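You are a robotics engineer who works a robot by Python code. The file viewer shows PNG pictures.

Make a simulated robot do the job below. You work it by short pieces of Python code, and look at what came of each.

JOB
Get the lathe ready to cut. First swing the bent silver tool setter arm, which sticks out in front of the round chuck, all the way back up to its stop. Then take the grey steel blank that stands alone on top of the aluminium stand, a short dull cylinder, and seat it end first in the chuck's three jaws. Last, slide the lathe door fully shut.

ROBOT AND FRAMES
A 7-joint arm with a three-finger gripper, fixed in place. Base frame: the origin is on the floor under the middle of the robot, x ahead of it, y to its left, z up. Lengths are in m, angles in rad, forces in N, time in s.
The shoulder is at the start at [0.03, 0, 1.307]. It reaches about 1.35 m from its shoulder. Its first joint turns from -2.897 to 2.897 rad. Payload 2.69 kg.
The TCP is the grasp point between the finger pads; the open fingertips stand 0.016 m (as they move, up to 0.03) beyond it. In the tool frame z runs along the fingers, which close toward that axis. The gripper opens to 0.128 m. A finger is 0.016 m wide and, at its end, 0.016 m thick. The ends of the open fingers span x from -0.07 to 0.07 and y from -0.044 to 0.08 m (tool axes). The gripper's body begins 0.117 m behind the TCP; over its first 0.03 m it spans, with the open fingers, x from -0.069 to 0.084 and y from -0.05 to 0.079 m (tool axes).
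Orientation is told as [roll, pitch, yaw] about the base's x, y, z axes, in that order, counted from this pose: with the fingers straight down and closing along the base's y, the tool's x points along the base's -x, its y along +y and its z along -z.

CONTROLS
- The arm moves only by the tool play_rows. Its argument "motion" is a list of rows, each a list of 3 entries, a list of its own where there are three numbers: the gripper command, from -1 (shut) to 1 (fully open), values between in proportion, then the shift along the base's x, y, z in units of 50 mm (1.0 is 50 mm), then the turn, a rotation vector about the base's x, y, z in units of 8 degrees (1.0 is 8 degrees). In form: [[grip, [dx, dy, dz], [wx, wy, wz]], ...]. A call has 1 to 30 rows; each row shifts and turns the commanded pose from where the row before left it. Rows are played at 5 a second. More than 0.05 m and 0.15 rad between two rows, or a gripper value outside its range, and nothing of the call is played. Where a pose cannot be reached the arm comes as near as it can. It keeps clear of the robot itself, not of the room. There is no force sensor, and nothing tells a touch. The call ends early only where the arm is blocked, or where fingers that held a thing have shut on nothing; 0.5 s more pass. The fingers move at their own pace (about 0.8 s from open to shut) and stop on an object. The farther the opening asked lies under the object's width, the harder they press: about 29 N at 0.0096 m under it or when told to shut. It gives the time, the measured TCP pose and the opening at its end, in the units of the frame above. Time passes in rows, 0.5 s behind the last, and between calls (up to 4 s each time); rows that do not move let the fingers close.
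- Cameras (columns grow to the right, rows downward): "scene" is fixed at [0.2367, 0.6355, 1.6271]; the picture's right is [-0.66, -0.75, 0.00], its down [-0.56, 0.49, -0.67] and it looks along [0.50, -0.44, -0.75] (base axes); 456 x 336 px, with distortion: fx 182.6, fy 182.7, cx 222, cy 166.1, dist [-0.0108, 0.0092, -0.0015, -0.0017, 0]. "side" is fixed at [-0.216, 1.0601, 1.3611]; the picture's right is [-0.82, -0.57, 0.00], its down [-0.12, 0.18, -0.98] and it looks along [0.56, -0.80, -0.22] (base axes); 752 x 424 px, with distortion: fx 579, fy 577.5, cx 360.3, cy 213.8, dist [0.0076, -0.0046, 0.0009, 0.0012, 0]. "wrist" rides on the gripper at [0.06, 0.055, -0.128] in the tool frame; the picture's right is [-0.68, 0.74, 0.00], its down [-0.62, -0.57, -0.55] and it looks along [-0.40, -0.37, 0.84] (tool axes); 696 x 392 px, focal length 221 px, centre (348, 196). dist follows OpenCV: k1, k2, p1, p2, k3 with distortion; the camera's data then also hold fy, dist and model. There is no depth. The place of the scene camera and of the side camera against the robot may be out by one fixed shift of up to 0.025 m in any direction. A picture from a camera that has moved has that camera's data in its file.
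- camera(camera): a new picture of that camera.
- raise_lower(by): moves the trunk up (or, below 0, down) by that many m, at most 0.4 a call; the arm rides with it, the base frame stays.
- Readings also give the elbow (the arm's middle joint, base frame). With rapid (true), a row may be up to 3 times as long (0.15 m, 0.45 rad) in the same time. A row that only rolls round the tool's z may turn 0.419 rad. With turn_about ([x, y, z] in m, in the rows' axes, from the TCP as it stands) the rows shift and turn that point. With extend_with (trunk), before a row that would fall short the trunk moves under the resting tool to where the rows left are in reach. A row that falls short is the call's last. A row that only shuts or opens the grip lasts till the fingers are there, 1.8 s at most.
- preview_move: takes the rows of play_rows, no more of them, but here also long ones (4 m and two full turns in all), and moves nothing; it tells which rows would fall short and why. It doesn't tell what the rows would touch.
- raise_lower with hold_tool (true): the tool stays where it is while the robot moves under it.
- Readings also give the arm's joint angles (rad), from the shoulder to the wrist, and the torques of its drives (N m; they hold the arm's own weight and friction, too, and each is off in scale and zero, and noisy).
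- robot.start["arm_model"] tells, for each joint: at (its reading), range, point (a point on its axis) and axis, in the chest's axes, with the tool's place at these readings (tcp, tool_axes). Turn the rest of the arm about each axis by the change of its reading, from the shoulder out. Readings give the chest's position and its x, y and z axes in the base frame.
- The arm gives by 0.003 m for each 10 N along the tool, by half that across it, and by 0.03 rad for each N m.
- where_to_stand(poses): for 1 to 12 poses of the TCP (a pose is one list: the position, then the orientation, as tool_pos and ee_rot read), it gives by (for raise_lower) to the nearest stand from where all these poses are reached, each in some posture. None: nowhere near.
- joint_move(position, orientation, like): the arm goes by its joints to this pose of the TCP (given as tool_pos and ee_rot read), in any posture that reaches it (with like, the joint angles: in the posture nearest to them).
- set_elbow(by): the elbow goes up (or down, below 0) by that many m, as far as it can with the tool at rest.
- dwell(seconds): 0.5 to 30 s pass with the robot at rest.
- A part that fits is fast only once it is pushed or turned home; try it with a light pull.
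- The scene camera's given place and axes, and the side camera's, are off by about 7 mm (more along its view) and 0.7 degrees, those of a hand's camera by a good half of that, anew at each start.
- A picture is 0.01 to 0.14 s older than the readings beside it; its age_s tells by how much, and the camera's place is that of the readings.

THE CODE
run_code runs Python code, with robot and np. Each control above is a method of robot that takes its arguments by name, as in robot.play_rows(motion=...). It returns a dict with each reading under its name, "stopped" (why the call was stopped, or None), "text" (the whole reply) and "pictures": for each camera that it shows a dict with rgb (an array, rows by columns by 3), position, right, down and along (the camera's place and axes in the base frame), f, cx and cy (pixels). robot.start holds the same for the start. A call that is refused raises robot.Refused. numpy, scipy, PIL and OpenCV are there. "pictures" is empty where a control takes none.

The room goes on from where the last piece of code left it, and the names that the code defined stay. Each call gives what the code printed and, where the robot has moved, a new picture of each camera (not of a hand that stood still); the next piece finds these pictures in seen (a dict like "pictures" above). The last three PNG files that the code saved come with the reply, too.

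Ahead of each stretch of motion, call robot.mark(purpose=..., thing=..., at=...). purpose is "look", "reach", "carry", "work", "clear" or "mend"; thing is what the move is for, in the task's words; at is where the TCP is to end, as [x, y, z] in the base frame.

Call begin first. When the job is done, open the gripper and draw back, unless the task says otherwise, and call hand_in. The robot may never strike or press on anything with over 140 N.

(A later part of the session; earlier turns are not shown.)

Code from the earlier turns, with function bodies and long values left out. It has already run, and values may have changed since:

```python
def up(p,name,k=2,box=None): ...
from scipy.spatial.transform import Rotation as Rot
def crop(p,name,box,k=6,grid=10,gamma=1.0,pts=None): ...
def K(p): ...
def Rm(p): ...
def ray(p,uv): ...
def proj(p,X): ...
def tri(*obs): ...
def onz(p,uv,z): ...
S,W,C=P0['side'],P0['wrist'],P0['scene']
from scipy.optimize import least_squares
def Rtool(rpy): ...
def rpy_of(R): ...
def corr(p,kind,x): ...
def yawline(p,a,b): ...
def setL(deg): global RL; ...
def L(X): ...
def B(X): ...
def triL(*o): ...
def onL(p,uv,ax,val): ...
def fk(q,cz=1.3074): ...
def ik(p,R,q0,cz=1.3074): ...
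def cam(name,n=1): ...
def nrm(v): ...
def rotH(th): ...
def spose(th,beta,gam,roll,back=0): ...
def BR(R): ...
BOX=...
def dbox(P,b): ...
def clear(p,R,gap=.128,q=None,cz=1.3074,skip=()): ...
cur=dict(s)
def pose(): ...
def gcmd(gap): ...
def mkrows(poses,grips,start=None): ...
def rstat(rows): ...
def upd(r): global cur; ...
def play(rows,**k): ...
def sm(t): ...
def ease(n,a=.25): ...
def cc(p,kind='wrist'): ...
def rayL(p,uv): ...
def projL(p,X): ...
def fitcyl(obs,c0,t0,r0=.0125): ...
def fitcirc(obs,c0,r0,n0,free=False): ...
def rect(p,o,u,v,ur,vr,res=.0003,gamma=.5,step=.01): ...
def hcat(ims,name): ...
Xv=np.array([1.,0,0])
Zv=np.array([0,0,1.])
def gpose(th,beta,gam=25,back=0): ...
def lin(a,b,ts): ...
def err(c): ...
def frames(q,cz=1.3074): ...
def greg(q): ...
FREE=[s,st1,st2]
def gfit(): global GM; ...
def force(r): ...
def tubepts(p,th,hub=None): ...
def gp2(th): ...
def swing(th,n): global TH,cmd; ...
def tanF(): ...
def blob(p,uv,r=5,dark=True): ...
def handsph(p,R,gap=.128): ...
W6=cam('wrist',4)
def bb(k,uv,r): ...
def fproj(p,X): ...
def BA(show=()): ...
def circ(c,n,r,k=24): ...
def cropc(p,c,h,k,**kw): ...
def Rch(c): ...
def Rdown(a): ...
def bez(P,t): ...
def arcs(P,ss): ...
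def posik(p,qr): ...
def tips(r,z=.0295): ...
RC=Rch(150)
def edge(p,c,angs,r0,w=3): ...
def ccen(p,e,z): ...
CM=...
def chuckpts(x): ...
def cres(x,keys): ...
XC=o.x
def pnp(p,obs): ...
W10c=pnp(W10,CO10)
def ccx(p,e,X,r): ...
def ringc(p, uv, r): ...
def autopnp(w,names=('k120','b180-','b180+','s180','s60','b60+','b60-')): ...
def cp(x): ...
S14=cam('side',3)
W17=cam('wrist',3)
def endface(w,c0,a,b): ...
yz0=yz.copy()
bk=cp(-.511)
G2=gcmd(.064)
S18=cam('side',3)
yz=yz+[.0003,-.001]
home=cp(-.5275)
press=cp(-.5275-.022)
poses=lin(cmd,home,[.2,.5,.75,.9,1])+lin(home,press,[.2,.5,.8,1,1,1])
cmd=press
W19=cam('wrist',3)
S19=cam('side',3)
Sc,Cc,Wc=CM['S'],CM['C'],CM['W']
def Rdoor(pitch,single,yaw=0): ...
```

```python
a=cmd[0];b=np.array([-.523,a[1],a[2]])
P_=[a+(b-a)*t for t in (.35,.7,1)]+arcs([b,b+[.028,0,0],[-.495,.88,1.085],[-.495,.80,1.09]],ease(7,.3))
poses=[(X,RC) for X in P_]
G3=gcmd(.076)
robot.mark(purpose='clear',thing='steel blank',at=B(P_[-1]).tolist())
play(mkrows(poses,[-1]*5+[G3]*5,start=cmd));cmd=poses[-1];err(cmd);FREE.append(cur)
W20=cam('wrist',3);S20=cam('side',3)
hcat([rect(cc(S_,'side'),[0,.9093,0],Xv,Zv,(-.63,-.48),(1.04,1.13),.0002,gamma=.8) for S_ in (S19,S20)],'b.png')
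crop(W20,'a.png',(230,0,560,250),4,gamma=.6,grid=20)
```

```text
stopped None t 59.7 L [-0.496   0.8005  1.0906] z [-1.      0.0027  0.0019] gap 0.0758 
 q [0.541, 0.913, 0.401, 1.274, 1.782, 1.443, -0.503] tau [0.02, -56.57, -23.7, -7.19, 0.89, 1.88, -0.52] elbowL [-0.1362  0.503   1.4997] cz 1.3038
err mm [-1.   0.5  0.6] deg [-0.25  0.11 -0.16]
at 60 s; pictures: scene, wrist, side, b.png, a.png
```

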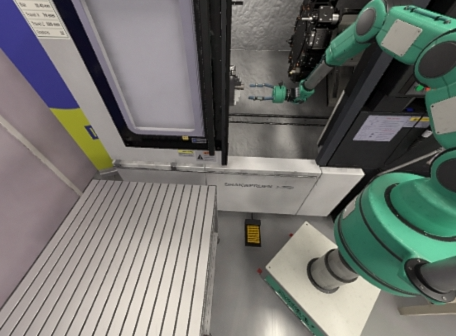

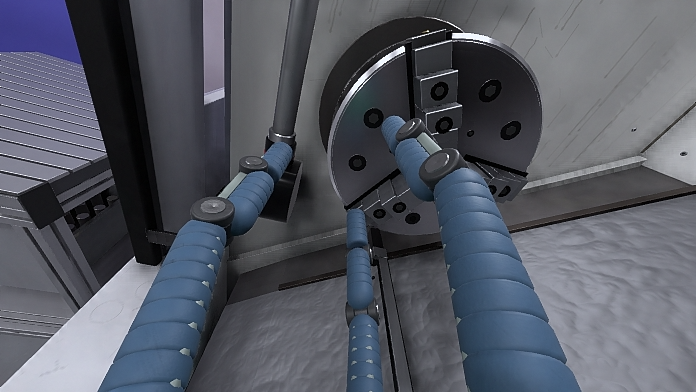

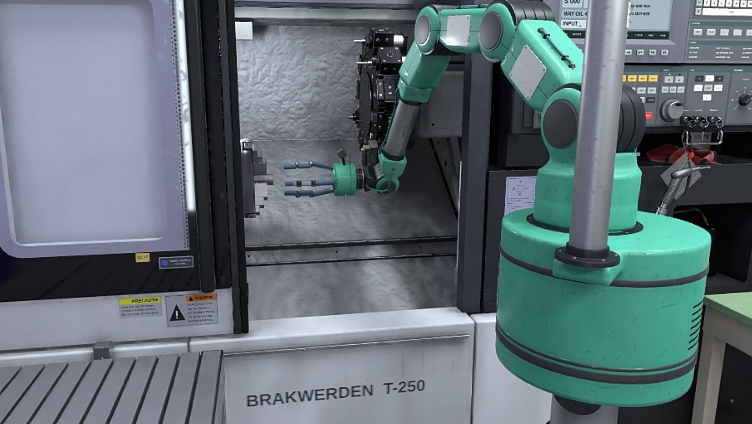

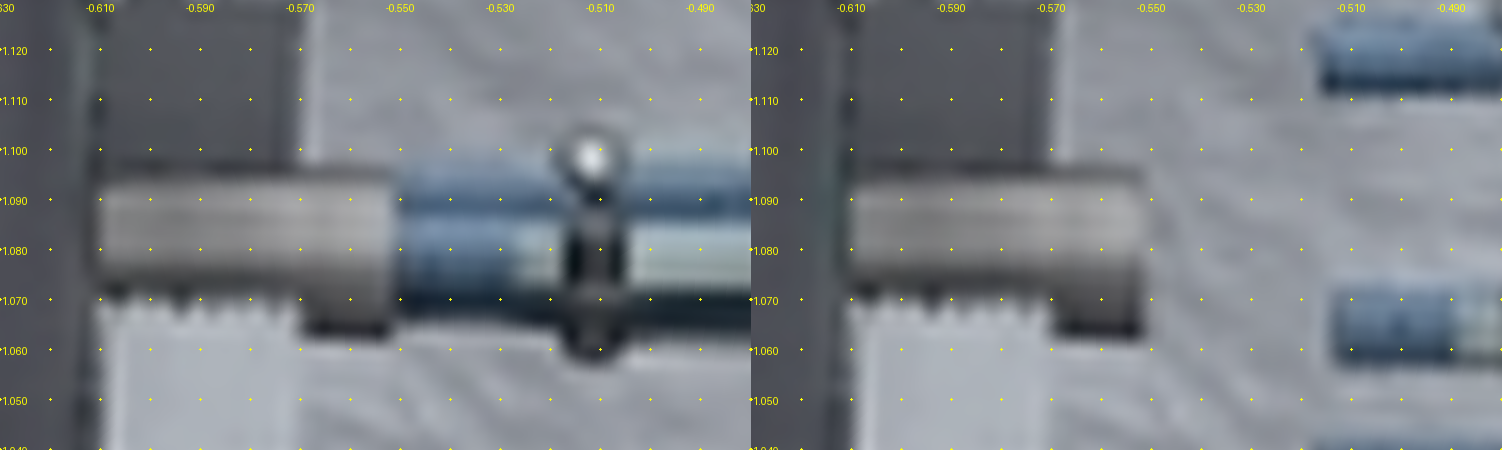

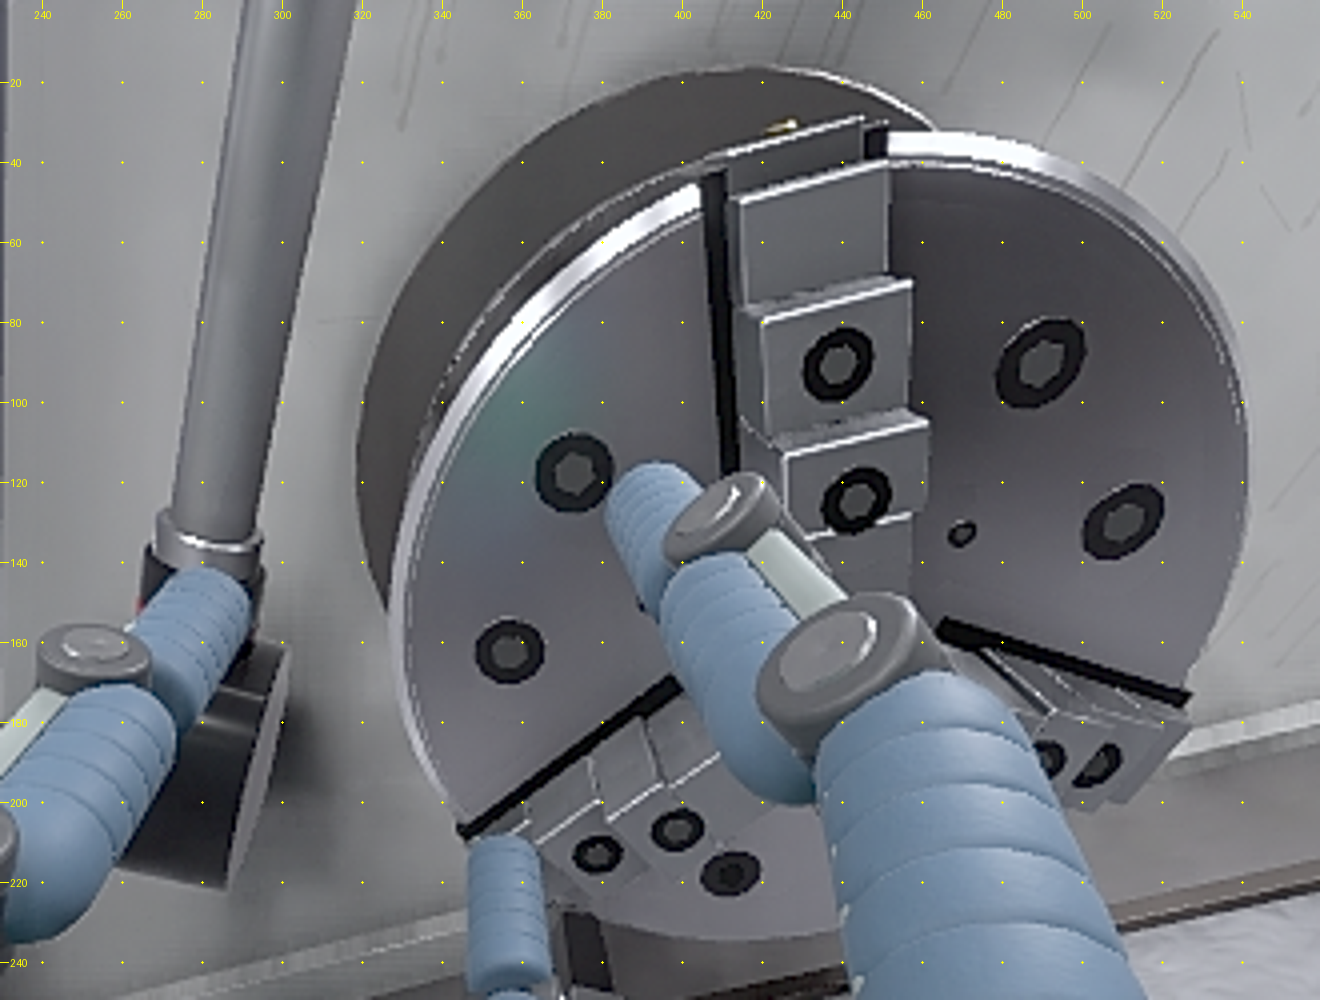

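```python
hcat([rect(c,[0,.7195,0],Xv,Zv,(-.80,-.64),(1.0,1.24),.0004,step=.02,gamma=.5) for c in (W10c,autopnp(W19),cc(W20),CM['W9'])],'a.png')
BOX['door']=([-1.4,.503,.75],[-.637,.556,2.0]);BOX['handle']=([-.747,.45,.88],[-.71,.51,1.9]);BOX['key']=([-.64,.53,.76],[-.57,.58,.87])
RD=Rdoor(20,90);ZH=1.19
gd=np.array([-.728-.008,.453,ZH]);pd=gd-RD[:,2]*.085
qn=np.array(cur['joint angles']);qd,e=ik(B(pd),BR(RD),np.array([-.6,.45,.55,1.5,-1.54,1.15,-.7]));print(qd)
p=cmd[0];ss=ease(30,.2)
P_=arcs([p,[-.47,.55,1.09],[-.44,.26,1.12],pd-RD[:,2]*.1+[.06,0,-.03],pd],ss);poses=[]
R00=RL@fk(qn)[1]
for t,X in zip(ss,P_):
    w=np.full(7,t);qr=qn+(qd-qn)*w;qr[5]-=.75*np.sin(np.pi*t)**1.2
    qr[4]=qn[4]+(qd[4]-qn[4])*(.45*t+.55*sm(t))
    q=posik(X,qr);a,Rr,J=fk(q);Rr=RL@Rr
    Rr=Rot.from_rotvec(Rot.from_matrix(RC@R00.T).as_rotvec()*(1-t)).as_matrix()@Rr
    poses.append([X,Rr,q])
dR=Rot.from_matrix(RD@poses[-1][1].T).as_rotvec()
for t,a in zip(ss,poses):
    a[1]=Rot.from_rotvec(dR*t).as_matrix()@a[1];print(a[0],a[1][:,2],clear(a[0],a[1],.09,a[2]),a[2].round(2))
poses=[(a[0],a[1]) for a in poses]
rows=mkrows(poses,G3,start=cmd);print(rstat(rows),[round(np.linalg.norm(r[2])*np.radians(8),2) for r in rows])
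```

```text
[ 0.0006 -0.0002 -0.0003 -0.0035  0.0001  0.0029] 0.8618410700864843
[-0.6618  0.426   0.5277  1.5057 -1.4367  1.2254 -0.7274]
[-0.4948  0.7976  1.09  ] [-1.     -0.0023 -0.0071] ('jamb', np.float64(0.04)) [ 0.54  0.91  0.4   1.28  1.78  1.44 -0.5 ]
[-0.494   0.7904  1.09  ] [-0.9995 -0.0085 -0.0304] ('jamb', np.float64(0.041)) [ 0.54  0.89  0.41  1.29  1.76  1.42 -0.51]
[-0.4928  0.7784  1.0901] [-0.9971 -0.0189 -0.0742] ('jamb', np.float64(0.042)) [ 0.54  0.86  0.42  1.32  1.73  1.39 -0.51]
[-0.4912  0.7616  1.0903] [-0.9893 -0.0357 -0.1412] ('jamb', np.float64(0.044)) [ 0.53  0.81  0.43  1.36  1.69  1.34 -0.52]
[-0.4892  0.74    1.0907] [-0.9706 -0.0613 -0.2329] ('jamb', np.float64(0.049)) [ 0.52  0.76  0.43  1.41  1.62  1.27 -0.52]
[-0.4869  0.7136  1.0914] [-0.9323 -0.0957 -0.3487] ('jamb', np.float64(0.057)) [ 0.51  0.69  0.44  1.47  1.52  1.18 -0.53]
[-0.4847  0.6847  1.0926] [-0.8705 -0.1317 -0.4742] ('jamb', np.float64(0.07)) [ 0.48  0.62  0.44  1.52  1.41  1.08 -0.54]
[-0.483   0.6559  1.0941] [-0.7893 -0.16   -0.5928] ('jamb', np.float64(0.088)) [ 0.45  0.55  0.43  1.56  1.28  0.98 -0.55]
[-0.4818  0.627   1.096 ] [-0.693  -0.1758 -0.6992] ('jamb', np.float64(0.11)) [ 0.4   0.49  0.43  1.6   1.14  0.89 -0.56]
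[-0.4813  0.5982  1.0985] [-0.5881 -0.1766 -0.7893] ('door', np.float64(0.097)) [ 0.35  0.44  0.43  1.64  1.    0.81 -0.57]
[-0.4817  0.5694  1.1014] [-0.4817 -0.1623 -0.8612] ('door', np.float64(0.094)) [ 0.28  0.39  0.42  1.68  0.84  0.74 -0.58]
[-0.4831  0.5407  1.1048] [-0.3798 -0.135  -0.9152] ('door', np.float64(0.097)) [ 0.22  0.34  0.42  1.72  0.68  0.68 -0.59]
[-0.4857  0.5121  1.1089] [-0.2868 -0.0973 -0.953 ] ('door', np.float64(0.106)) [ 0.15  0.3   0.42  1.76  0.51  0.63 -0.6 ]
[-0.4898  0.4839  1.1138] [-0.2043 -0.0518 -0.9775] ('door', np.float64(0.097)) [ 0.07  0.26  0.43  1.79  0.34  0.6  -0.61]
[-0.4956  0.4561  1.1194] [-0.1324  0.0005 -0.9912] ('door', np.float64(0.093)) [-0.    0.23  0.43  1.82  0.17  0.58 -0.62]
[-0.5036  0.4291  1.1259] [-0.0703  0.0603 -0.9957] ('door', np.float64(0.085)) [-0.08  0.2   0.43  1.84  0.    0.58 -0.62]
[-0.5142  0.4032  1.1335] [-0.018   0.1294 -0.9914] ('door', np.float64(0.094)) [-0.17  0.18  0.44  1.85 -0.17  0.6  -0.63]
[-0.5277  0.3792  1.1422] [ 0.0233  0.2098 -0.9775] ('door', np.float64(0.117)) [-0.26  0.16  0.44  1.85 -0.33  0.62 -0.64]
[-0.5446  0.3579  1.152 ] [ 0.0512  0.3019 -0.952 ] ('handle', np.float64(0.135)) [-0.35  0.15  0.45  1.85 -0.49  0.67 -0.65]
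[-0.5649  0.3403  1.1627] [ 0.064   0.4034 -0.9128] ('door', np.float64(0.128)) [-0.43  0.16  0.45  1.83 -0.65  0.72 -0.66]
[-0.5884  0.3277  1.1739] [ 0.0622  0.5091 -0.8584] ('door', np.float64(0.12)) [-0.51  0.17  0.47  1.81 -0.8   0.78 -0.67]
[-0.6141  0.3208  1.1851] [ 0.0494  0.6127 -0.7887] ('handle', np.float64(0.107)) [-0.58  0.19  0.48  1.77 -0.94  0.86 -0.68]
[-0.641   0.3199  1.1957] [ 0.0311  0.7081 -0.7054] ('handle', np.float64(0.087)) [-0.63  0.22  0.49  1.73 -1.06  0.94 -0.69]
[-0.6679  0.3248  1.2051] [ 0.013   0.7906 -0.6121] ('handle', np.float64(0.072)) [-0.66  0.27  0.5   1.68 -1.18  1.02 -0.7 ]
[-0.6916  0.3342  1.2121] [ 0.001   0.8525 -0.5227] ('handle', np.float64(0.063)) [-0.67  0.31  0.52  1.63 -1.27  1.09 -0.71]
[-0.7096  0.3454  1.2164] [-0.0034  0.8926 -0.4508] ('handle', np.float64(0.055)) [-0.68  0.35  0.52  1.58 -1.34  1.15 -0.71]
[-0.7223  0.3563  1.2185] [-0.003   0.9173 -0.3983] ('handle', np.float64(0.046)) [-0.67  0.39  0.53  1.55 -1.39  1.19 -0.72]
[-0.7304  0.3653  1.2191] [-0.001   0.9312 -0.3644] ('handle', np.float64(0.039)) [-0.67  0.41  0.53  1.52 -1.42  1.21 -0.72]
[-0.7347  0.3711  1.2191] [ 0.0001  0.9379 -0.3468] ('handle', np.float64(0.036)) [-0.66  0.42  0.53  1.51 -1.43  1.22 -0.73]
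[-0.736   0.3731  1.2191] [-0.      0.9397 -0.342 ] ('handle', np.float64(0.034)) [-0.66  0.43  0.53  1.51 -1.44  1.23 -0.73]
(30, np.float64(0.0289), np.float64(0.25)) [np.float64(0.01), np.float64(0.02), np.float64(0.05), np.float64(0.07), np.float64(0.1), np.float64(0.14), np.float64(0.17), np.float64(0.19), np.float64(0.2), np.float64(0.21), np.float64(0.22), np.float64(0.23), np.float64(0.23), np.float64(0.24), np.float64(0.24), np.float64(0.25), np.float64(0.25), np.float64(0.25), np.float64(0.24), np.float64(0.24), np.float64(0.22), np.float64(0.2), np.float64(0.18), np.float64(0.16), np.float64(0.13), np.float64(0.09), np.float64(0.06), np.float64(0.04), np.float64(0.02), np.float64(0.01)]
at 60 s; pictures: a.png
```

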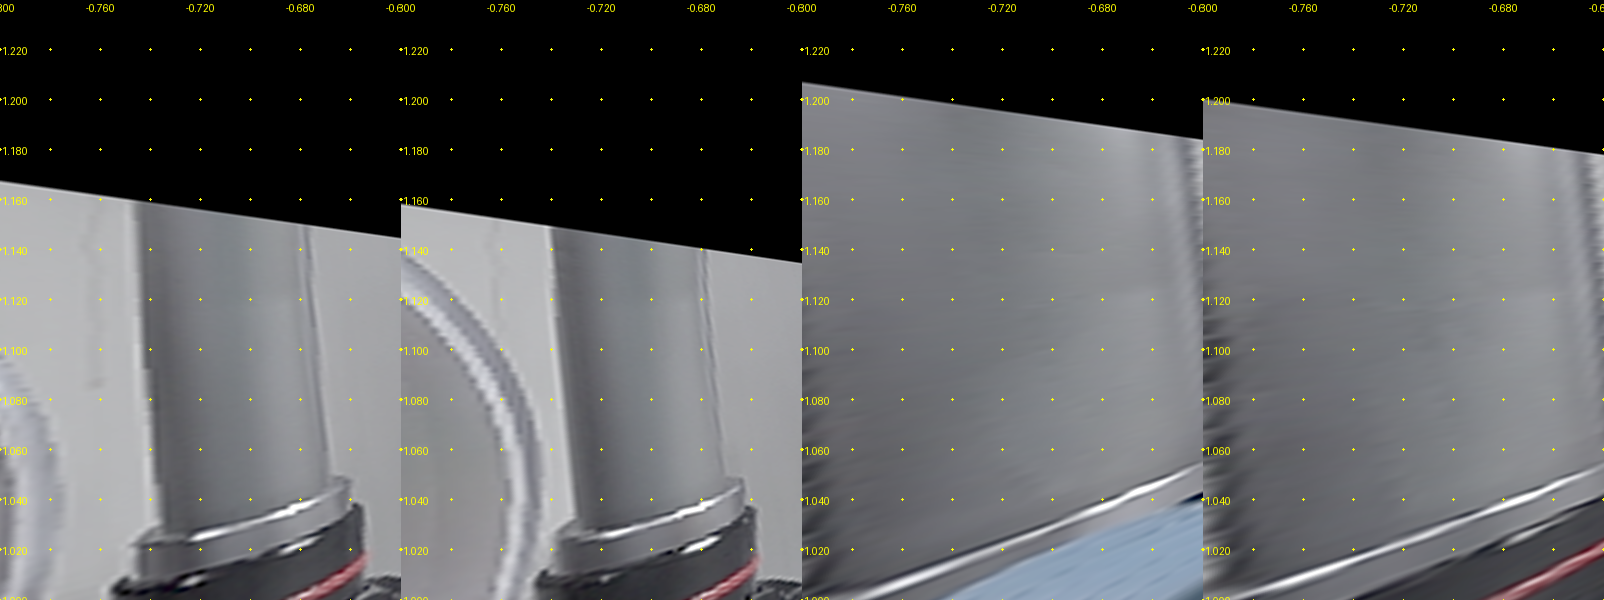

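```python
RD=Rdoor(20,210);ZH=1.15
gd=np.array([-.728-.008,.453,ZH]);pd=gd-RD[:,2]*.085
qd,e=ik(B(pd),BR(RD),np.array([-.6,.45,.55,1.5,-1.54,1.15,-2.7]));print(qd)
ss=ease(28,.2)
P_=arcs([p,[-.47,.55,1.09],[-.44,.26,1.11],pd-RD[:,2]*.1+[.06,0,-.04],pd],ss);poses=[]
for t,X in zip(ss,P_):
    qr=qn+(qd-qn)*t;qr[5]-=.85*np.sin(np.pi*t)**1.2
    qr[[4,6]]=qn[[4,6]]+(qd-qn)[[4,6]]*(.45*t+.55*sm(t))
    q=posik(X,qr);a,Rr,J=fk(q);Rr=RL@Rr
    Rr=Rot.from_rotvec(Rot.from_matrix(RC@R00.T).as_rotvec()*(1-t)).as_matrix()@Rr
    poses.append([X,Rr,q])
dR=Rot.from_matrix(RD@poses[-1][1].T).as_rotvec()
for t,a in zip(ss,poses):
    a[1]=Rot.from_rotvec(dR*t).as_matrix()@a[1];print(a[0],a[1][:,2],clear(a[0],a[1],.09,a[2]),a[2].round(2))
poses=[(a[0],a[1]) for a in poses]
G3=gcmd(.086)
rows=mkrows(poses,G3,start=cmd);print(rstat(rows))
tail=[(gd,RD)]+[(gd+[x,0,0],RD) for x in (.2,.4,.5,.62)]+[(gd+[.6,0,0]-RD[:,2]*.06,RD)]
print(robot.preview_move(motion=mkrows(poses[1::2]+tail,G3,start=cmd))['text'])
print(robot.preview_move(motion=rows)['text'])
```

```text
[-0.6619  0.4765  0.5399  1.4954 -1.4555  1.2189 -2.7665]
[-0.4947  0.7973  1.09  ] [-1.     -0.0024 -0.0086] ('jamb', np.float64(0.04)) [ 0.54  0.91  0.4   1.28  1.78  1.44 -0.51]
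[-0.4939  0.7891  1.09  ] [-0.9993 -0.0084 -0.0377] ('jamb', np.float64(0.041)) [ 0.54  0.89  0.41  1.3   1.76  1.42 -0.52]
[-0.4926  0.7756  1.0901] [-0.9955 -0.0186 -0.0929] ('jamb', np.float64(0.042)) [ 0.54  0.85  0.42  1.33  1.72  1.37 -0.54]
[-0.4907  0.7566  1.0902] [-0.9835 -0.0357 -0.1772] ('jamb', np.float64(0.045)) [ 0.53  0.79  0.43  1.38  1.67  1.31 -0.58]
[-0.4885  0.7321  1.0906] [-0.9546 -0.0615 -0.2915] ('jamb', np.float64(0.052)) [ 0.52  0.72  0.43  1.44  1.59  1.21 -0.64]
[-0.486   0.7023  1.0912] [-0.8968 -0.0935 -0.4325] ('jamb', np.float64(0.065)) [ 0.49  0.64  0.44  1.5   1.47  1.1  -0.72]
[-0.4838  0.6718  1.0921] [-0.8138 -0.119  -0.5688] ('jamb', np.float64(0.083)) [ 0.45  0.57  0.43  1.55  1.34  0.98 -0.81]
[-0.4823  0.6413  1.0933] [-0.7121 -0.1307 -0.6898] ('jamb', np.float64(0.106)) [ 0.41  0.5   0.43  1.61  1.2   0.87 -0.91]
[-0.4814  0.6108  1.0948] [-0.6008 -0.1253 -0.7895] ('door', np.float64(0.103)) [ 0.35  0.44  0.43  1.65  1.04  0.76 -1.02]
[-0.4814  0.5803  1.0966] [-0.49   -0.1039 -0.8655] ('door', np.float64(0.109)) [ 0.28  0.38  0.43  1.7   0.88  0.67 -1.13]
[-0.4825  0.5499  1.0988] [-0.3882 -0.0702 -0.9189] ('door', np.float64(0.109)) [ 0.21  0.33  0.43  1.74  0.71  0.6  -1.25]
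[-0.4849  0.5196  1.1015] [-0.3002 -0.0295 -0.9534] ('door', np.float64(0.092)) [ 0.14  0.29  0.43  1.78  0.53  0.54 -1.38]
[-0.4888  0.4895  1.1047] [-0.2264  0.014  -0.9739] ('door', np.float64(0.083)) [ 0.07  0.25  0.43  1.82  0.35  0.5  -1.51]
[-0.4948  0.4597  1.1084] [-0.164   0.0587 -0.9847] ('door', np.float64(0.093)) [-0.01  0.22  0.44  1.85  0.16  0.48 -1.63]
[-0.5031  0.4307  1.1129] [-0.1093  0.1065 -0.9883] ('door', np.float64(0.117)) [-0.09  0.19  0.44  1.87 -0.02  0.48 -1.76]
[-0.5144  0.4028  1.1181] [-0.06    0.1623 -0.9849] ('door', np.float64(0.101)) [-0.17  0.18  0.45  1.88 -0.2   0.5  -1.89]
[-0.5293  0.3769  1.1242] [-0.0167  0.2314 -0.9727] ('door', np.float64(0.1)) [-0.26  0.17  0.45  1.88 -0.38  0.54 -2.01]
[-0.5483  0.3541  1.1312] [ 0.0167  0.3173 -0.9482] ('door', np.float64(0.118)) [-0.35  0.17  0.46  1.87 -0.55  0.59 -2.14]
[-0.5715  0.3361  1.1391] [ 0.0361  0.4187 -0.9074] ('handle', np.float64(0.121)) [-0.45  0.18  0.47  1.84 -0.72  0.67 -2.25]
[-0.5984  0.3243  1.1473] [ 0.0401  0.5292 -0.8475] ('handle', np.float64(0.118)) [-0.53  0.2   0.48  1.81 -0.87  0.75 -2.36]
[-0.6274  0.3196  1.1555] [ 0.0321  0.6396 -0.768 ] ('handle', np.float64(0.107)) [-0.59  0.24  0.5   1.76 -1.02  0.84 -2.46]
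[-0.6568  0.3221  1.1632] [ 0.0182  0.7407 -0.6716] ('handle', np.float64(0.08)) [-0.64  0.29  0.51  1.7  -1.15  0.94 -2.55]
[-0.6846  0.3309  1.1697] [ 0.005   0.8242 -0.5662] ('handle', np.float64(0.064)) [-0.67  0.34  0.53  1.64 -1.26  1.03 -2.63]
[-0.7057  0.3426  1.1742] [-0.0013  0.8783 -0.478 ] ('handle', np.float64(0.056)) [-0.68  0.39  0.53  1.59 -1.34  1.11 -2.69]
[-0.7204  0.3544  1.1769] [-0.0021  0.911  -0.4125] ('handle', np.float64(0.047)) [-0.67  0.43  0.54  1.54 -1.4   1.17 -2.73]
[-0.7296  0.3643  1.1783] [-0.0006  0.9291 -0.3699] ('handle', np.float64(0.04)) [-0.67  0.46  0.54  1.52 -1.43  1.2  -2.75]
[-0.7345  0.3709  1.1789] [ 0.0003  0.9375 -0.3479] ('handle', np.float64(0.036)) [-0.66  0.47  0.54  1.5  -1.45  1.22 -2.76]
[-0.736   0.3731  1.1791] [ 0.      0.9397 -0.342 ] ('handle', np.float64(0.034)) [-0.66  0.48  0.54  1.5  -1.46  1.22 -2.77]
(28, np.float64(0.0305), np.float64(0.379))
every row is in reach
every row is in reach
at 60 s; pictures: scene, wrist, side
```

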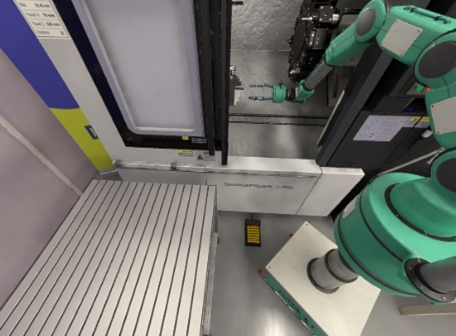

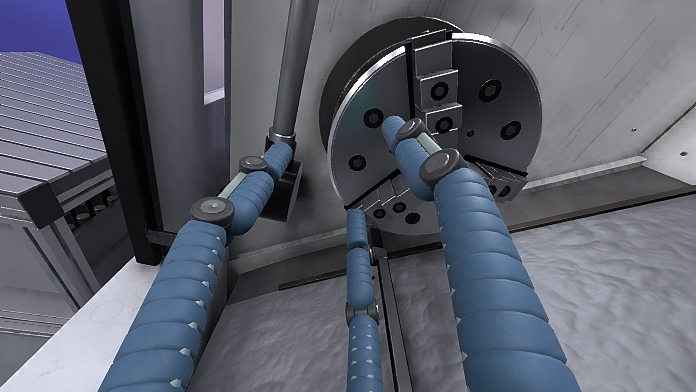

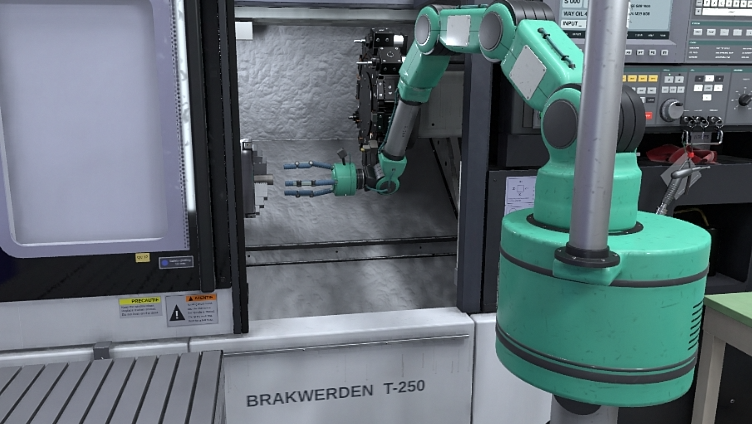

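```python
RD=Rdoor(20,330);ZH=1.19
gd=np.array([-.728-.008,.453,ZH]);pd=gd-RD[:,2]*.085
qd,e=ik(B(pd),BR(RD),np.array([-.6,.45,.55,1.5,-1.54,1.15,1.36]));print(qd)
ss=ease(28,.2)
P_=arcs([p,[-.47,.55,1.09],[-.44,.26,1.12],pd-RD[:,2]*.1+[.06,0,-.04],pd],ss);poses=[]
for t,X in zip(ss,P_):
    qr=qn+(qd-qn)*t;qr[5]-=.8*np.sin(np.pi*t)**1.2
    qr[[4,6]]=qn[[4,6]]+(qd-qn)[[4,6]]*np.array([.55*t+.45*sm(t),.3*sm(t)+.7*sm(sm(t))])
    q=posik(X,qr);a,Rr,J=fk(q);Rr=RL@Rr
    Rr=Rot.from_rotvec(Rot.from_matrix(RC@R00.T).as_rotvec()*(1-t)).as_matrix()@Rr
    poses.append([X,Rr,q])
dR=Rot.from_matrix(RD@poses[-1][1].T).as_rotvec()
for t,a in zip(ss,poses):
    a[1]=Rot.from_rotvec(dR*t).as_matrix()@a[1];print(a[0],a[1][:,2],clear(a[0],a[1],.09,a[2]),a[2].round(2))
poses=[(a[0],a[1]) for a in poses]
rows=mkrows(poses,G3,start=cmd);print(rstat(rows),[float(round(np.linalg.norm(r[2])*np.radians(8),2)) for r in rows])
tail=[(gd,RD)]+[(gd+[x,0,0],RD) for x in (.2,.4,.5,.62)]+[(gd+[.6,0,0]-RD[:,2]*.06,RD)]
print(robot.preview_move(motion=mkrows(poses[1::2]+tail,G3,start=cmd))['text'])
print(robot.preview_move(motion=rows)['text'])
```

```text
[-0.6619  0.4241  0.5316  1.5033 -1.4365  1.2255  1.3665]
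[-0.4947  0.7973  1.09  ] [-1.     -0.0035 -0.0089] ('jamb', np.float64(0.04)) [ 0.54  0.91  0.4   1.28  1.77  1.44 -0.5 ]
[-0.4939  0.789   1.09  ] [-0.9992 -0.0128 -0.0384] ('jamb', np.float64(0.041)) [ 0.54  0.89  0.41  1.3   1.75  1.42 -0.5 ]
[-0.4925  0.7752  1.0901] [-0.9952 -0.028  -0.0937] ('jamb', np.float64(0.042)) [ 0.54  0.85  0.42  1.33  1.71  1.38 -0.5 ]
[-0.4907  0.756   1.0904] [-0.9828 -0.0508 -0.1775] ('jamb', np.float64(0.045)) [ 0.53  0.8   0.43  1.37  1.65  1.31 -0.5 ]
[-0.4884  0.7312  1.0909] [-0.9533 -0.0822 -0.2906] ('jamb', np.float64(0.051)) [ 0.52  0.73  0.43  1.43  1.57  1.23 -0.48]
[-0.4859  0.701   1.0918] [-0.8951 -0.1188 -0.4297] ('jamb', np.float64(0.064)) [ 0.49  0.65  0.43  1.49  1.45  1.12 -0.46]
[-0.4837  0.6701  1.0932] [-0.8124 -0.1473 -0.5642] ('jamb', np.float64(0.082)) [ 0.46  0.58  0.43  1.54  1.32  1.01 -0.42]
[-0.4822  0.6392  1.095 ] [-0.7114 -0.1611 -0.684 ] ('jamb', np.float64(0.105)) [ 0.41  0.51  0.43  1.59  1.17  0.9  -0.36]
[-0.4814  0.6084  1.0973] [-0.6009 -0.1577 -0.7836] ('door', np.float64(0.106)) [ 0.35  0.44  0.43  1.64  1.02  0.8  -0.28]
[-0.4815  0.5776  1.1001] [-0.4901 -0.1379 -0.8607] ('door', np.float64(0.092)) [ 0.29  0.39  0.42  1.68  0.86  0.72 -0.17]
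[-0.4827  0.5468  1.1035] [-0.3871 -0.1053 -0.916 ] ('door', np.float64(0.088)) [ 0.22  0.34  0.43  1.73  0.69  0.65 -0.04]
[-0.4852  0.5162  1.1076] [-0.2963 -0.0643 -0.9529] ('door', np.float64(0.086)) [0.15 0.29 0.43 1.77 0.52 0.59 0.1 ]
[-0.4894  0.486   1.1124] [-0.2189 -0.0186 -0.9756] ('door', np.float64(0.086)) [0.07 0.25 0.43 1.81 0.35 0.55 0.26]
[-0.4956  0.4562  1.1181] [-0.153   0.0305 -0.9878] ('door', np.float64(0.093)) [-0.01  0.21  0.43  1.84  0.17  0.53  0.43]
[-0.5043  0.4272  1.1248] [-0.096   0.0845 -0.9918] ('door', np.float64(0.088)) [-0.09  0.18  0.44  1.86 -0.    0.53  0.6 ]
[-0.5159  0.3997  1.1326] [-0.0464  0.147  -0.9881] ('door', np.float64(0.099)) [-0.17  0.16  0.44  1.87 -0.18  0.55  0.76]
[-0.5311  0.3743  1.1417] [-0.005   0.2222 -0.975 ] ('door', np.float64(0.122)) [-0.27  0.15  0.45  1.87 -0.35  0.59  0.91]
[-0.5502  0.3523  1.1519] [ 0.0252  0.3124 -0.9496] ('door', np.float64(0.119)) [-0.36  0.14  0.45  1.86 -0.51  0.64  1.03]
[-0.5733  0.3351  1.1632] [ 0.0416  0.4157 -0.9086] ('door', np.float64(0.117)) [-0.45  0.15  0.46  1.83 -0.67  0.71  1.14]
[-0.5996  0.3239  1.1749] [ 0.0441  0.5263 -0.8492] ('handle', np.float64(0.114)) [-0.53  0.17  0.47  1.8  -0.83  0.78  1.22]
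[-0.6279  0.3196  1.1865] [ 0.036   0.636  -0.7708] ('handle', np.float64(0.093)) [-0.59  0.2   0.49  1.75 -0.97  0.87  1.28]
[-0.6567  0.322   1.1973] [ 0.0229  0.7368 -0.6757] ('handle', np.float64(0.076)) [-0.64  0.25  0.5   1.7  -1.1   0.96  1.32]
[-0.6843  0.3308  1.2065] [ 0.0104  0.8208 -0.5711] ('handle', np.float64(0.065)) [-0.67  0.3   0.51  1.64 -1.22  1.05  1.35]
[-0.7054  0.3424  1.2127] [ 0.0035  0.8758 -0.4826] ('handle', np.float64(0.057)) [-0.68  0.34  0.52  1.59 -1.31  1.12  1.36]
[-0.7202  0.3542  1.2164] [ 0.0013  0.9094 -0.4159] ('handle', np.float64(0.047)) [-0.67  0.38  0.53  1.55 -1.37  1.18  1.36]
[-0.7295  0.3642  1.2182] [ 0.0012  0.9283 -0.3718] ('handle', np.float64(0.04)) [-0.67  0.41  0.53  1.52 -1.41  1.21  1.37]
[-0.7345  0.3708  1.2189] [ 0.0008  0.9373 -0.3485] ('handle', np.float64(0.036)) [-0.66  0.42  0.53  1.51 -1.43  1.22  1.37]
[-0.736   0.3731  1.2191] [ 0.      0.9397 -0.342 ] ('handle', np.float64(0.034)) [-0.66  0.42  0.53  1.5  -1.44  1.23  1.37]
(28, np.float64(0.031), np.float64(0.172)) [0.01, 0.03, 0.06, 0.09, 0.12, 0.16, 0.17, 0.17, 0.17, 0.15, 0.14, 0.12, 0.11, 0.1, 0.1, 0.11, 0.12, 0.14, 0.15, 0.16, 0.16, 0.16, 0.15, 0.11, 0.08, 0.05, 0.03, 0.01]
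every row is in reach
every row is in reach
at 60 s; pictures: scene, wrist, side
```

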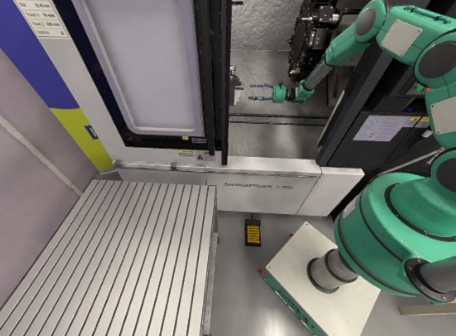

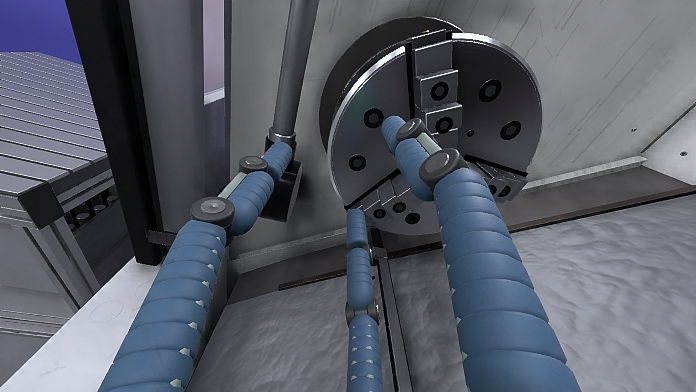

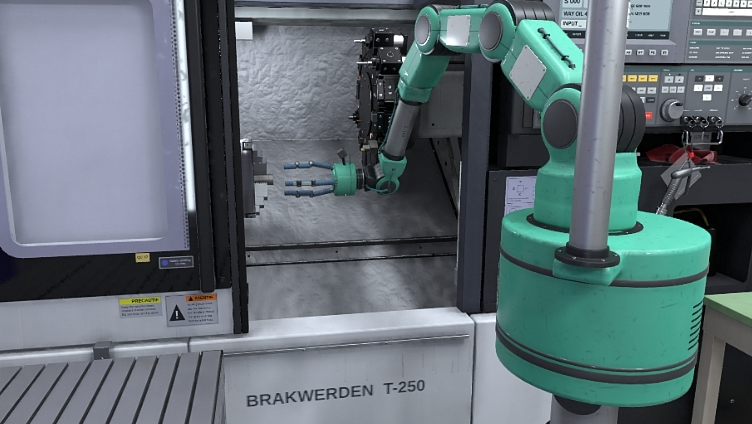

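```python
def resample(ps,n,a=.18):
    d=np.r_[0,np.cumsum([np.hypot(np.linalg.norm(b[0]-a_[0])/.06,Rot.from_matrix(b[1]@a_[1].T).magnitude()/.14) for a_,b in zip(ps,ps[1:])])]
    out=[]
    for u in np.interp(ease(n,a)*d[-1],d,np.arange(len(ps))):
        i=min(int(u),len(ps)-2);out+=lin(ps[i],ps[i+1],[u-i])
    return out
poses=resample([cmd]+poses,30);rows=mkrows(poses,G3,start=cmd);print(rstat(rows))
robot.mark(purpose='reach',thing='lathe door',at=B(gd).tolist())
play(rows);cmd=poses[-1];err(cmd);FREE.append(cur)
W21=cam('wrist',4);S21=cam('side',3);C21=cam('scene',3);st21=cur
hp=[[x,y,z] for x in(-.745,-.711) for y in (.453,) for z in (1.15,1.2,1.25,1.3)]
crop(W21,'a.png',(0,0,696,392),2.4,grid=50,gamma=.5,pts=projL(cc(W21),hp))
crop(S21,'b.png',(130,50,300,230),6,gamma=.6,pts=projL(Sc,hp))
```

```text
(30, np.float64(0.0355), np.float64(0.132))
stopped None t 66.3 L [-0.736   0.373   1.2198] z [ 0.0005  0.9391 -0.3437] gap 0.0863 
 q [-0.661, 0.499, 0.387, 1.599, -1.443, 1.222, 1.398] tau [-0.92, -46.18, -26.73, -7.4, -1.22, 1.5, -0.4] elbowL [-0.3928  0.0657  1.6886] cz 1.3097
err mm [-0.  -0.1  0.7] deg [-0.1   0.25 -0.12]
at 66 s; pictures: scene, wrist, side, a.png, b.png
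```

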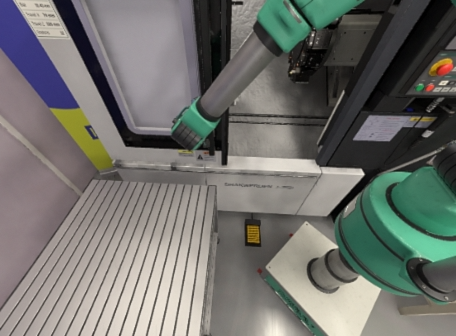

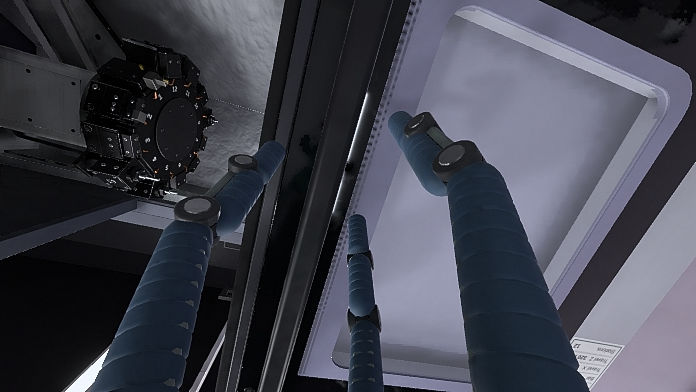

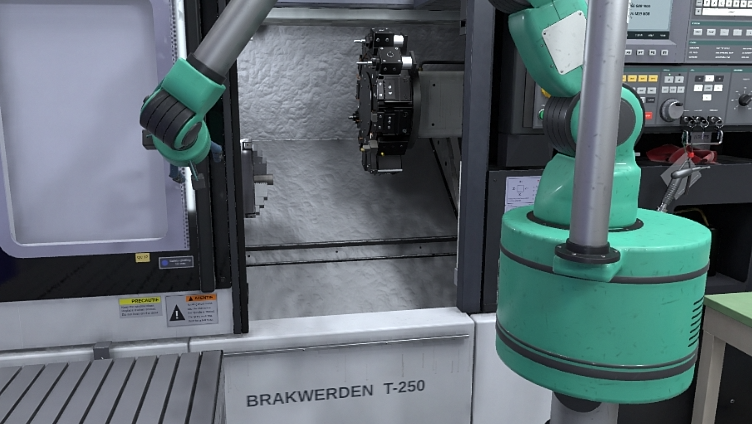

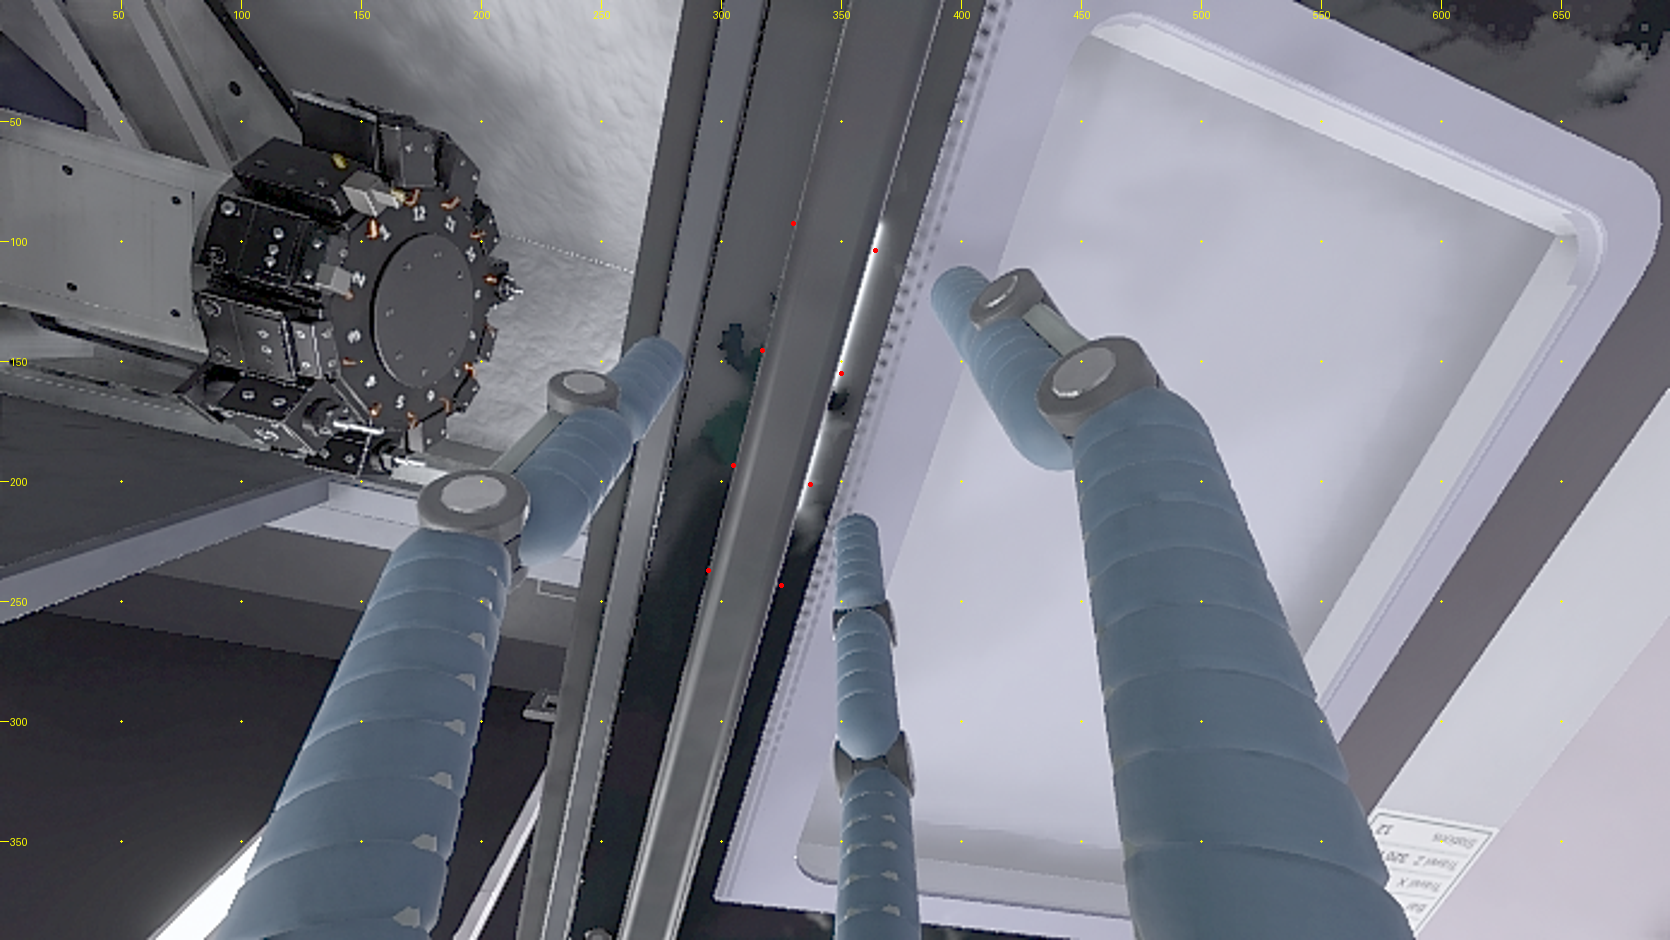

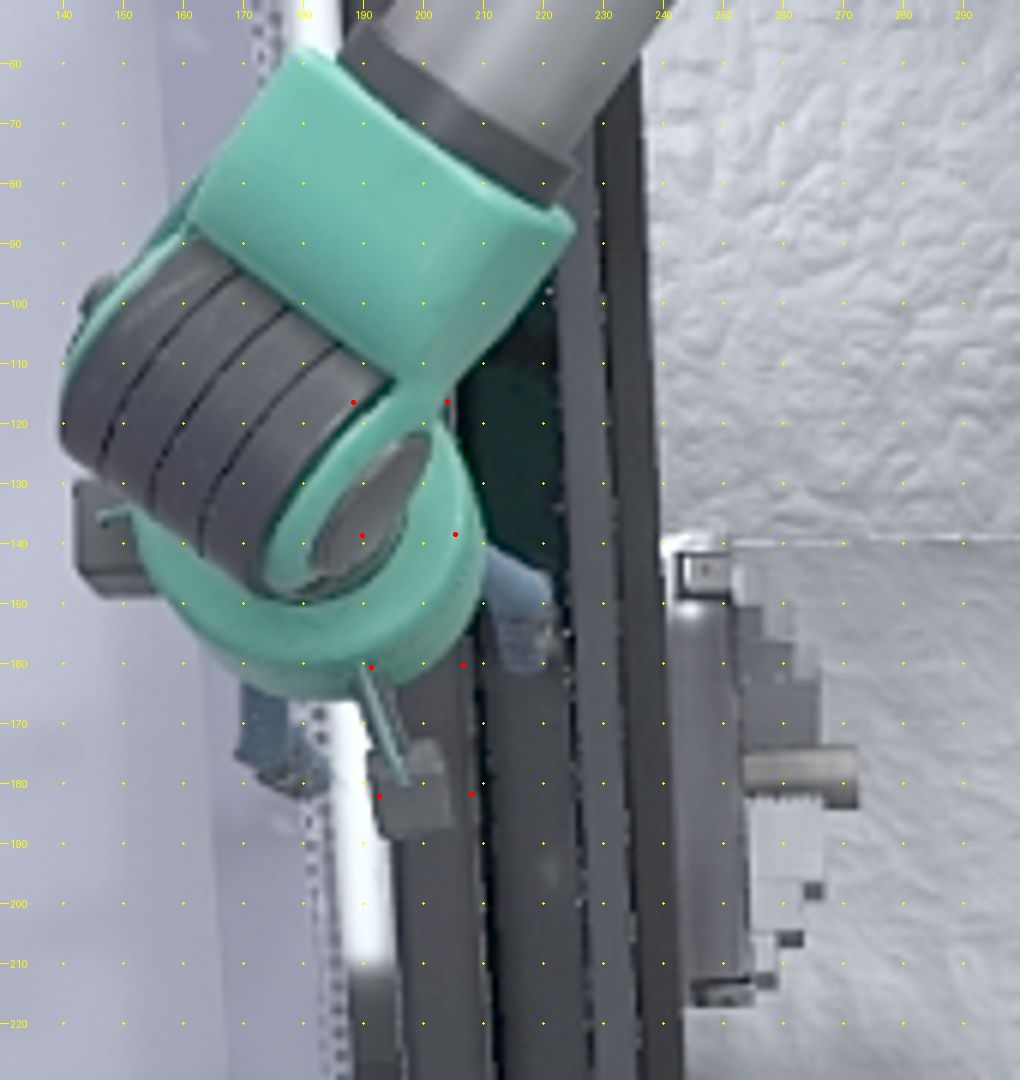

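```python
hy=[onL(CM['W1'],uv,0,-.726)[1] for uv in ((637,325),(695,271),(643,371),(695,332))];print(hy)
assert .44<min(hy)<.462
gd=np.array([-.7343,.456,ZH])
poses=lin(cmd,(gd,RD),ease(6,.34))
robot.mark(purpose='reach',thing='lathe door',at=B(gd).tolist())
play(mkrows(poses,G3,start=cmd)+[[-1,[0,0,0],[0,0,0]]]);cmd=poses[-1];err(cmd)
gfit();print(force(cur))
W22=cam('wrist',3);st22=cur
crop(W22,'a.png',(150,0,550,392),3,grid=50,gamma=.5)
```

```text
[np.float64(0.48600919107952817), np.float64(0.48373380328452154), np.float64(0.46402768891247664), np.float64(0.46103379582900006)]
stopped None t 69.2 L [-0.7376  0.4557  1.1928] z [-0.0052  0.9405 -0.3398] gap 0.0497 
 q [-0.55, 0.565, 0.368, 1.573, -1.546, 1.152, 1.414] tau [3.58, -42.05, -21.66, -2.38, 1.67, 2.41, -0.35] elbowL [-0.4047  0.1135  1.6714] cz 1.3098
err mm [-3.3 -0.3  2.8] deg [0.13 0.14 0.26]
(array([ 7.7,  0.3, -4.1]), array([-0.16, -0.1 , -0.62]))
at 69 s; pictures: scene, wrist, side, a.png
```

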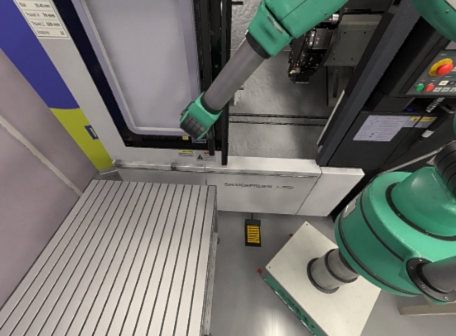

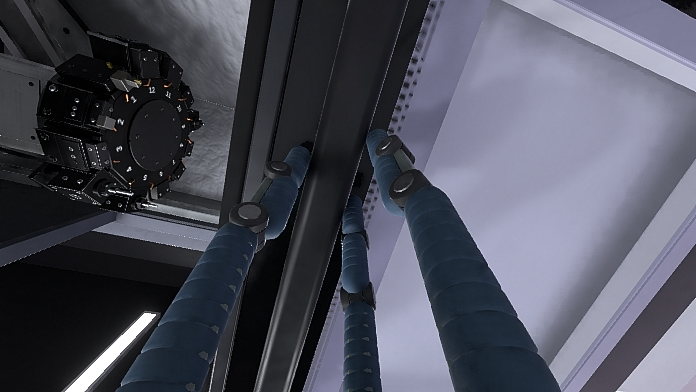

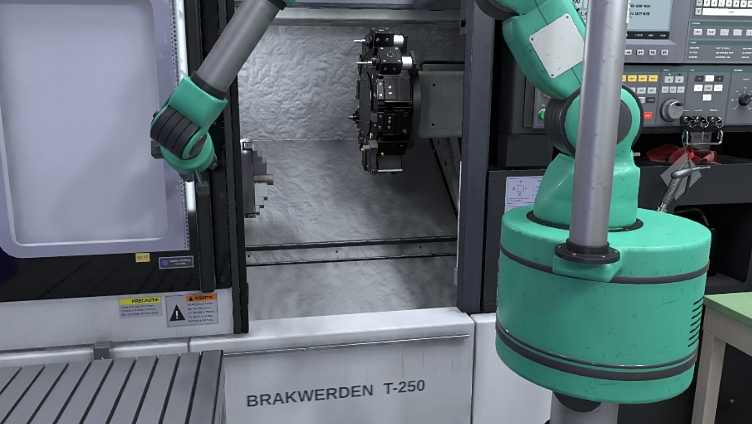

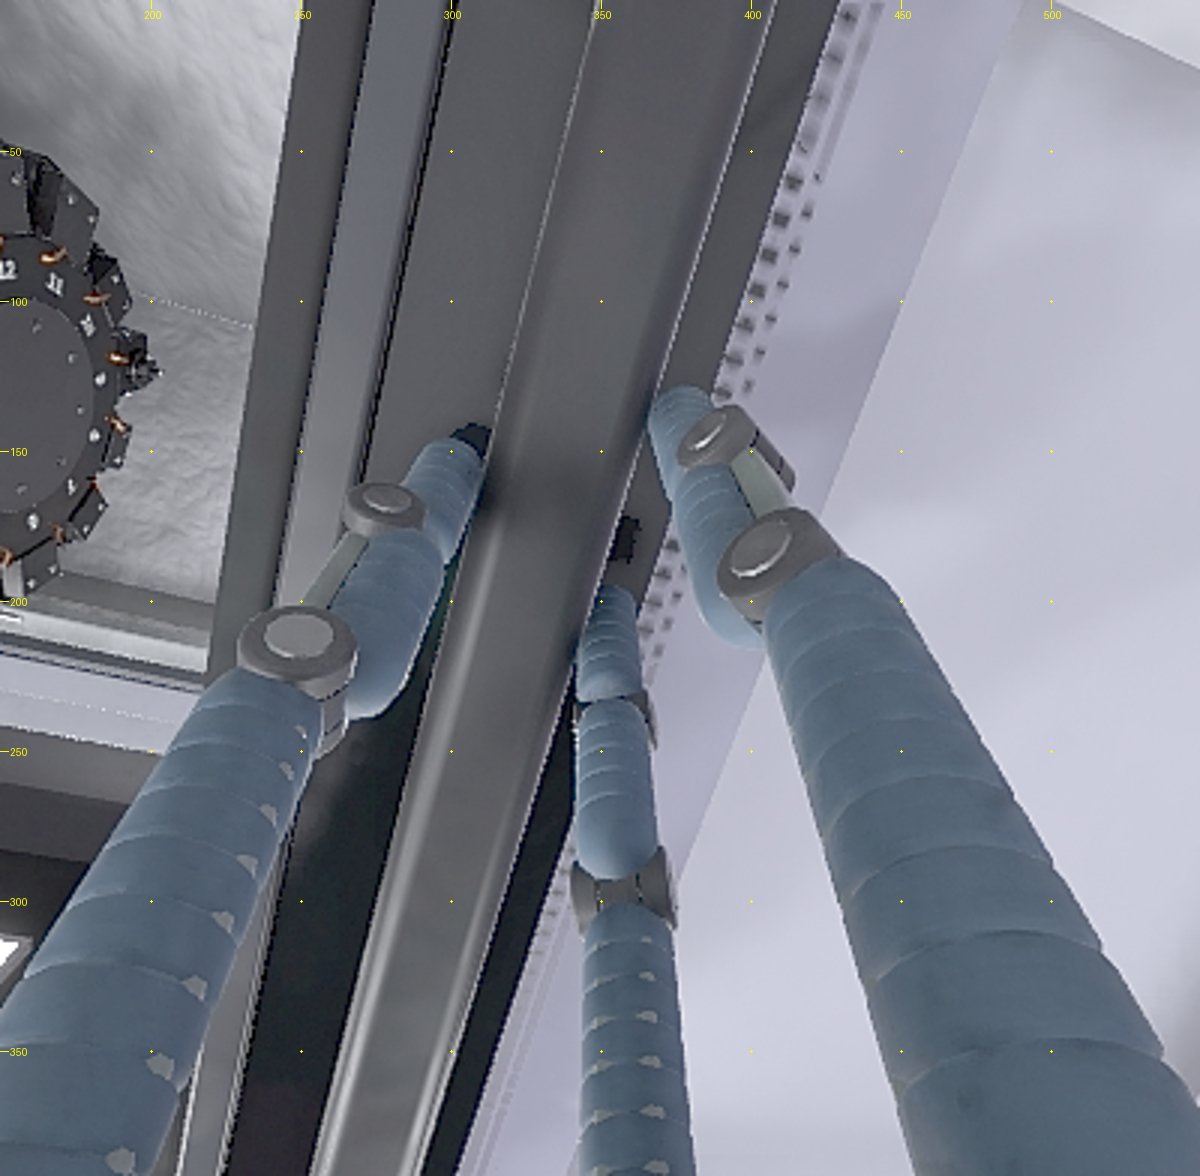

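```python
yw=[yawline(Wc,(233,171.5),(386,176.3)),yawline(Wc,(212,101.8),(419,110.3)),yawline(Sc,(248,320),(456,306.5)),yawline(Cc,(217,209.8),(326.5,215.8)),yawline(Cc,(227.5,155),(314,158.7))];print(yw)
e1=(gd+[.555,0,.001],RD)
rows=mkrows(lin(cmd,e1,ease(28,.25)),-1,start=cmd);print(rstat(rows));pv=robot.preview_move(motion=rows)['text'];print(pv);assert pv=='every row is in reach'
robot.mark(purpose='work',thing='lathe door',at=B(gd+[.597,0,0]).tolist())
play(rows);cmd=e1;err(cmd);print(force(cur))
W23=cam('wrist',3);S23=cam('side',3);C23=cam('scene',3);st23=cur
crop(W23,'a.png',(0,0,696,392),2.2,grid=50,gamma=.5)
crop(S23,'b.png',(380,180,520,350),6,gamma=.6)
crop(C23,'c.png',(260,80,380,190),8,gamma=.6)
```

```text
[np.float64(45.15234494081956), np.float64(45.043926871539846), np.float64(44.1704814926288), np.float64(44.828710716213834), np.float64(44.927656465346395)]
(28, np.float64(0.0264), np.float64(0.0))
every row is in reach
stopped None t 75.1 L [-0.183   0.4566  1.192 ] z [-0.0085  0.9402 -0.3406] gap 0.0497 
 q [0.042, -0.22, 0.764, 2.464, -2.368, 1.124, 1.998] tau [6.03, -10.03, -12.27, 1.59, 2.74, 0.6, -0.35] elbowL [-0.1072  0.1113  1.7844] cz 1.305
err mm [-3.7  0.6  1. ] deg [0.08 0.15 0.46]
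(array([10.8, 10.1, -8.6]), array([-0.3 ,  0.09, -0.02]))
at 75 s; pictures: scene, wrist, side, a.png, b.png, c.png
```

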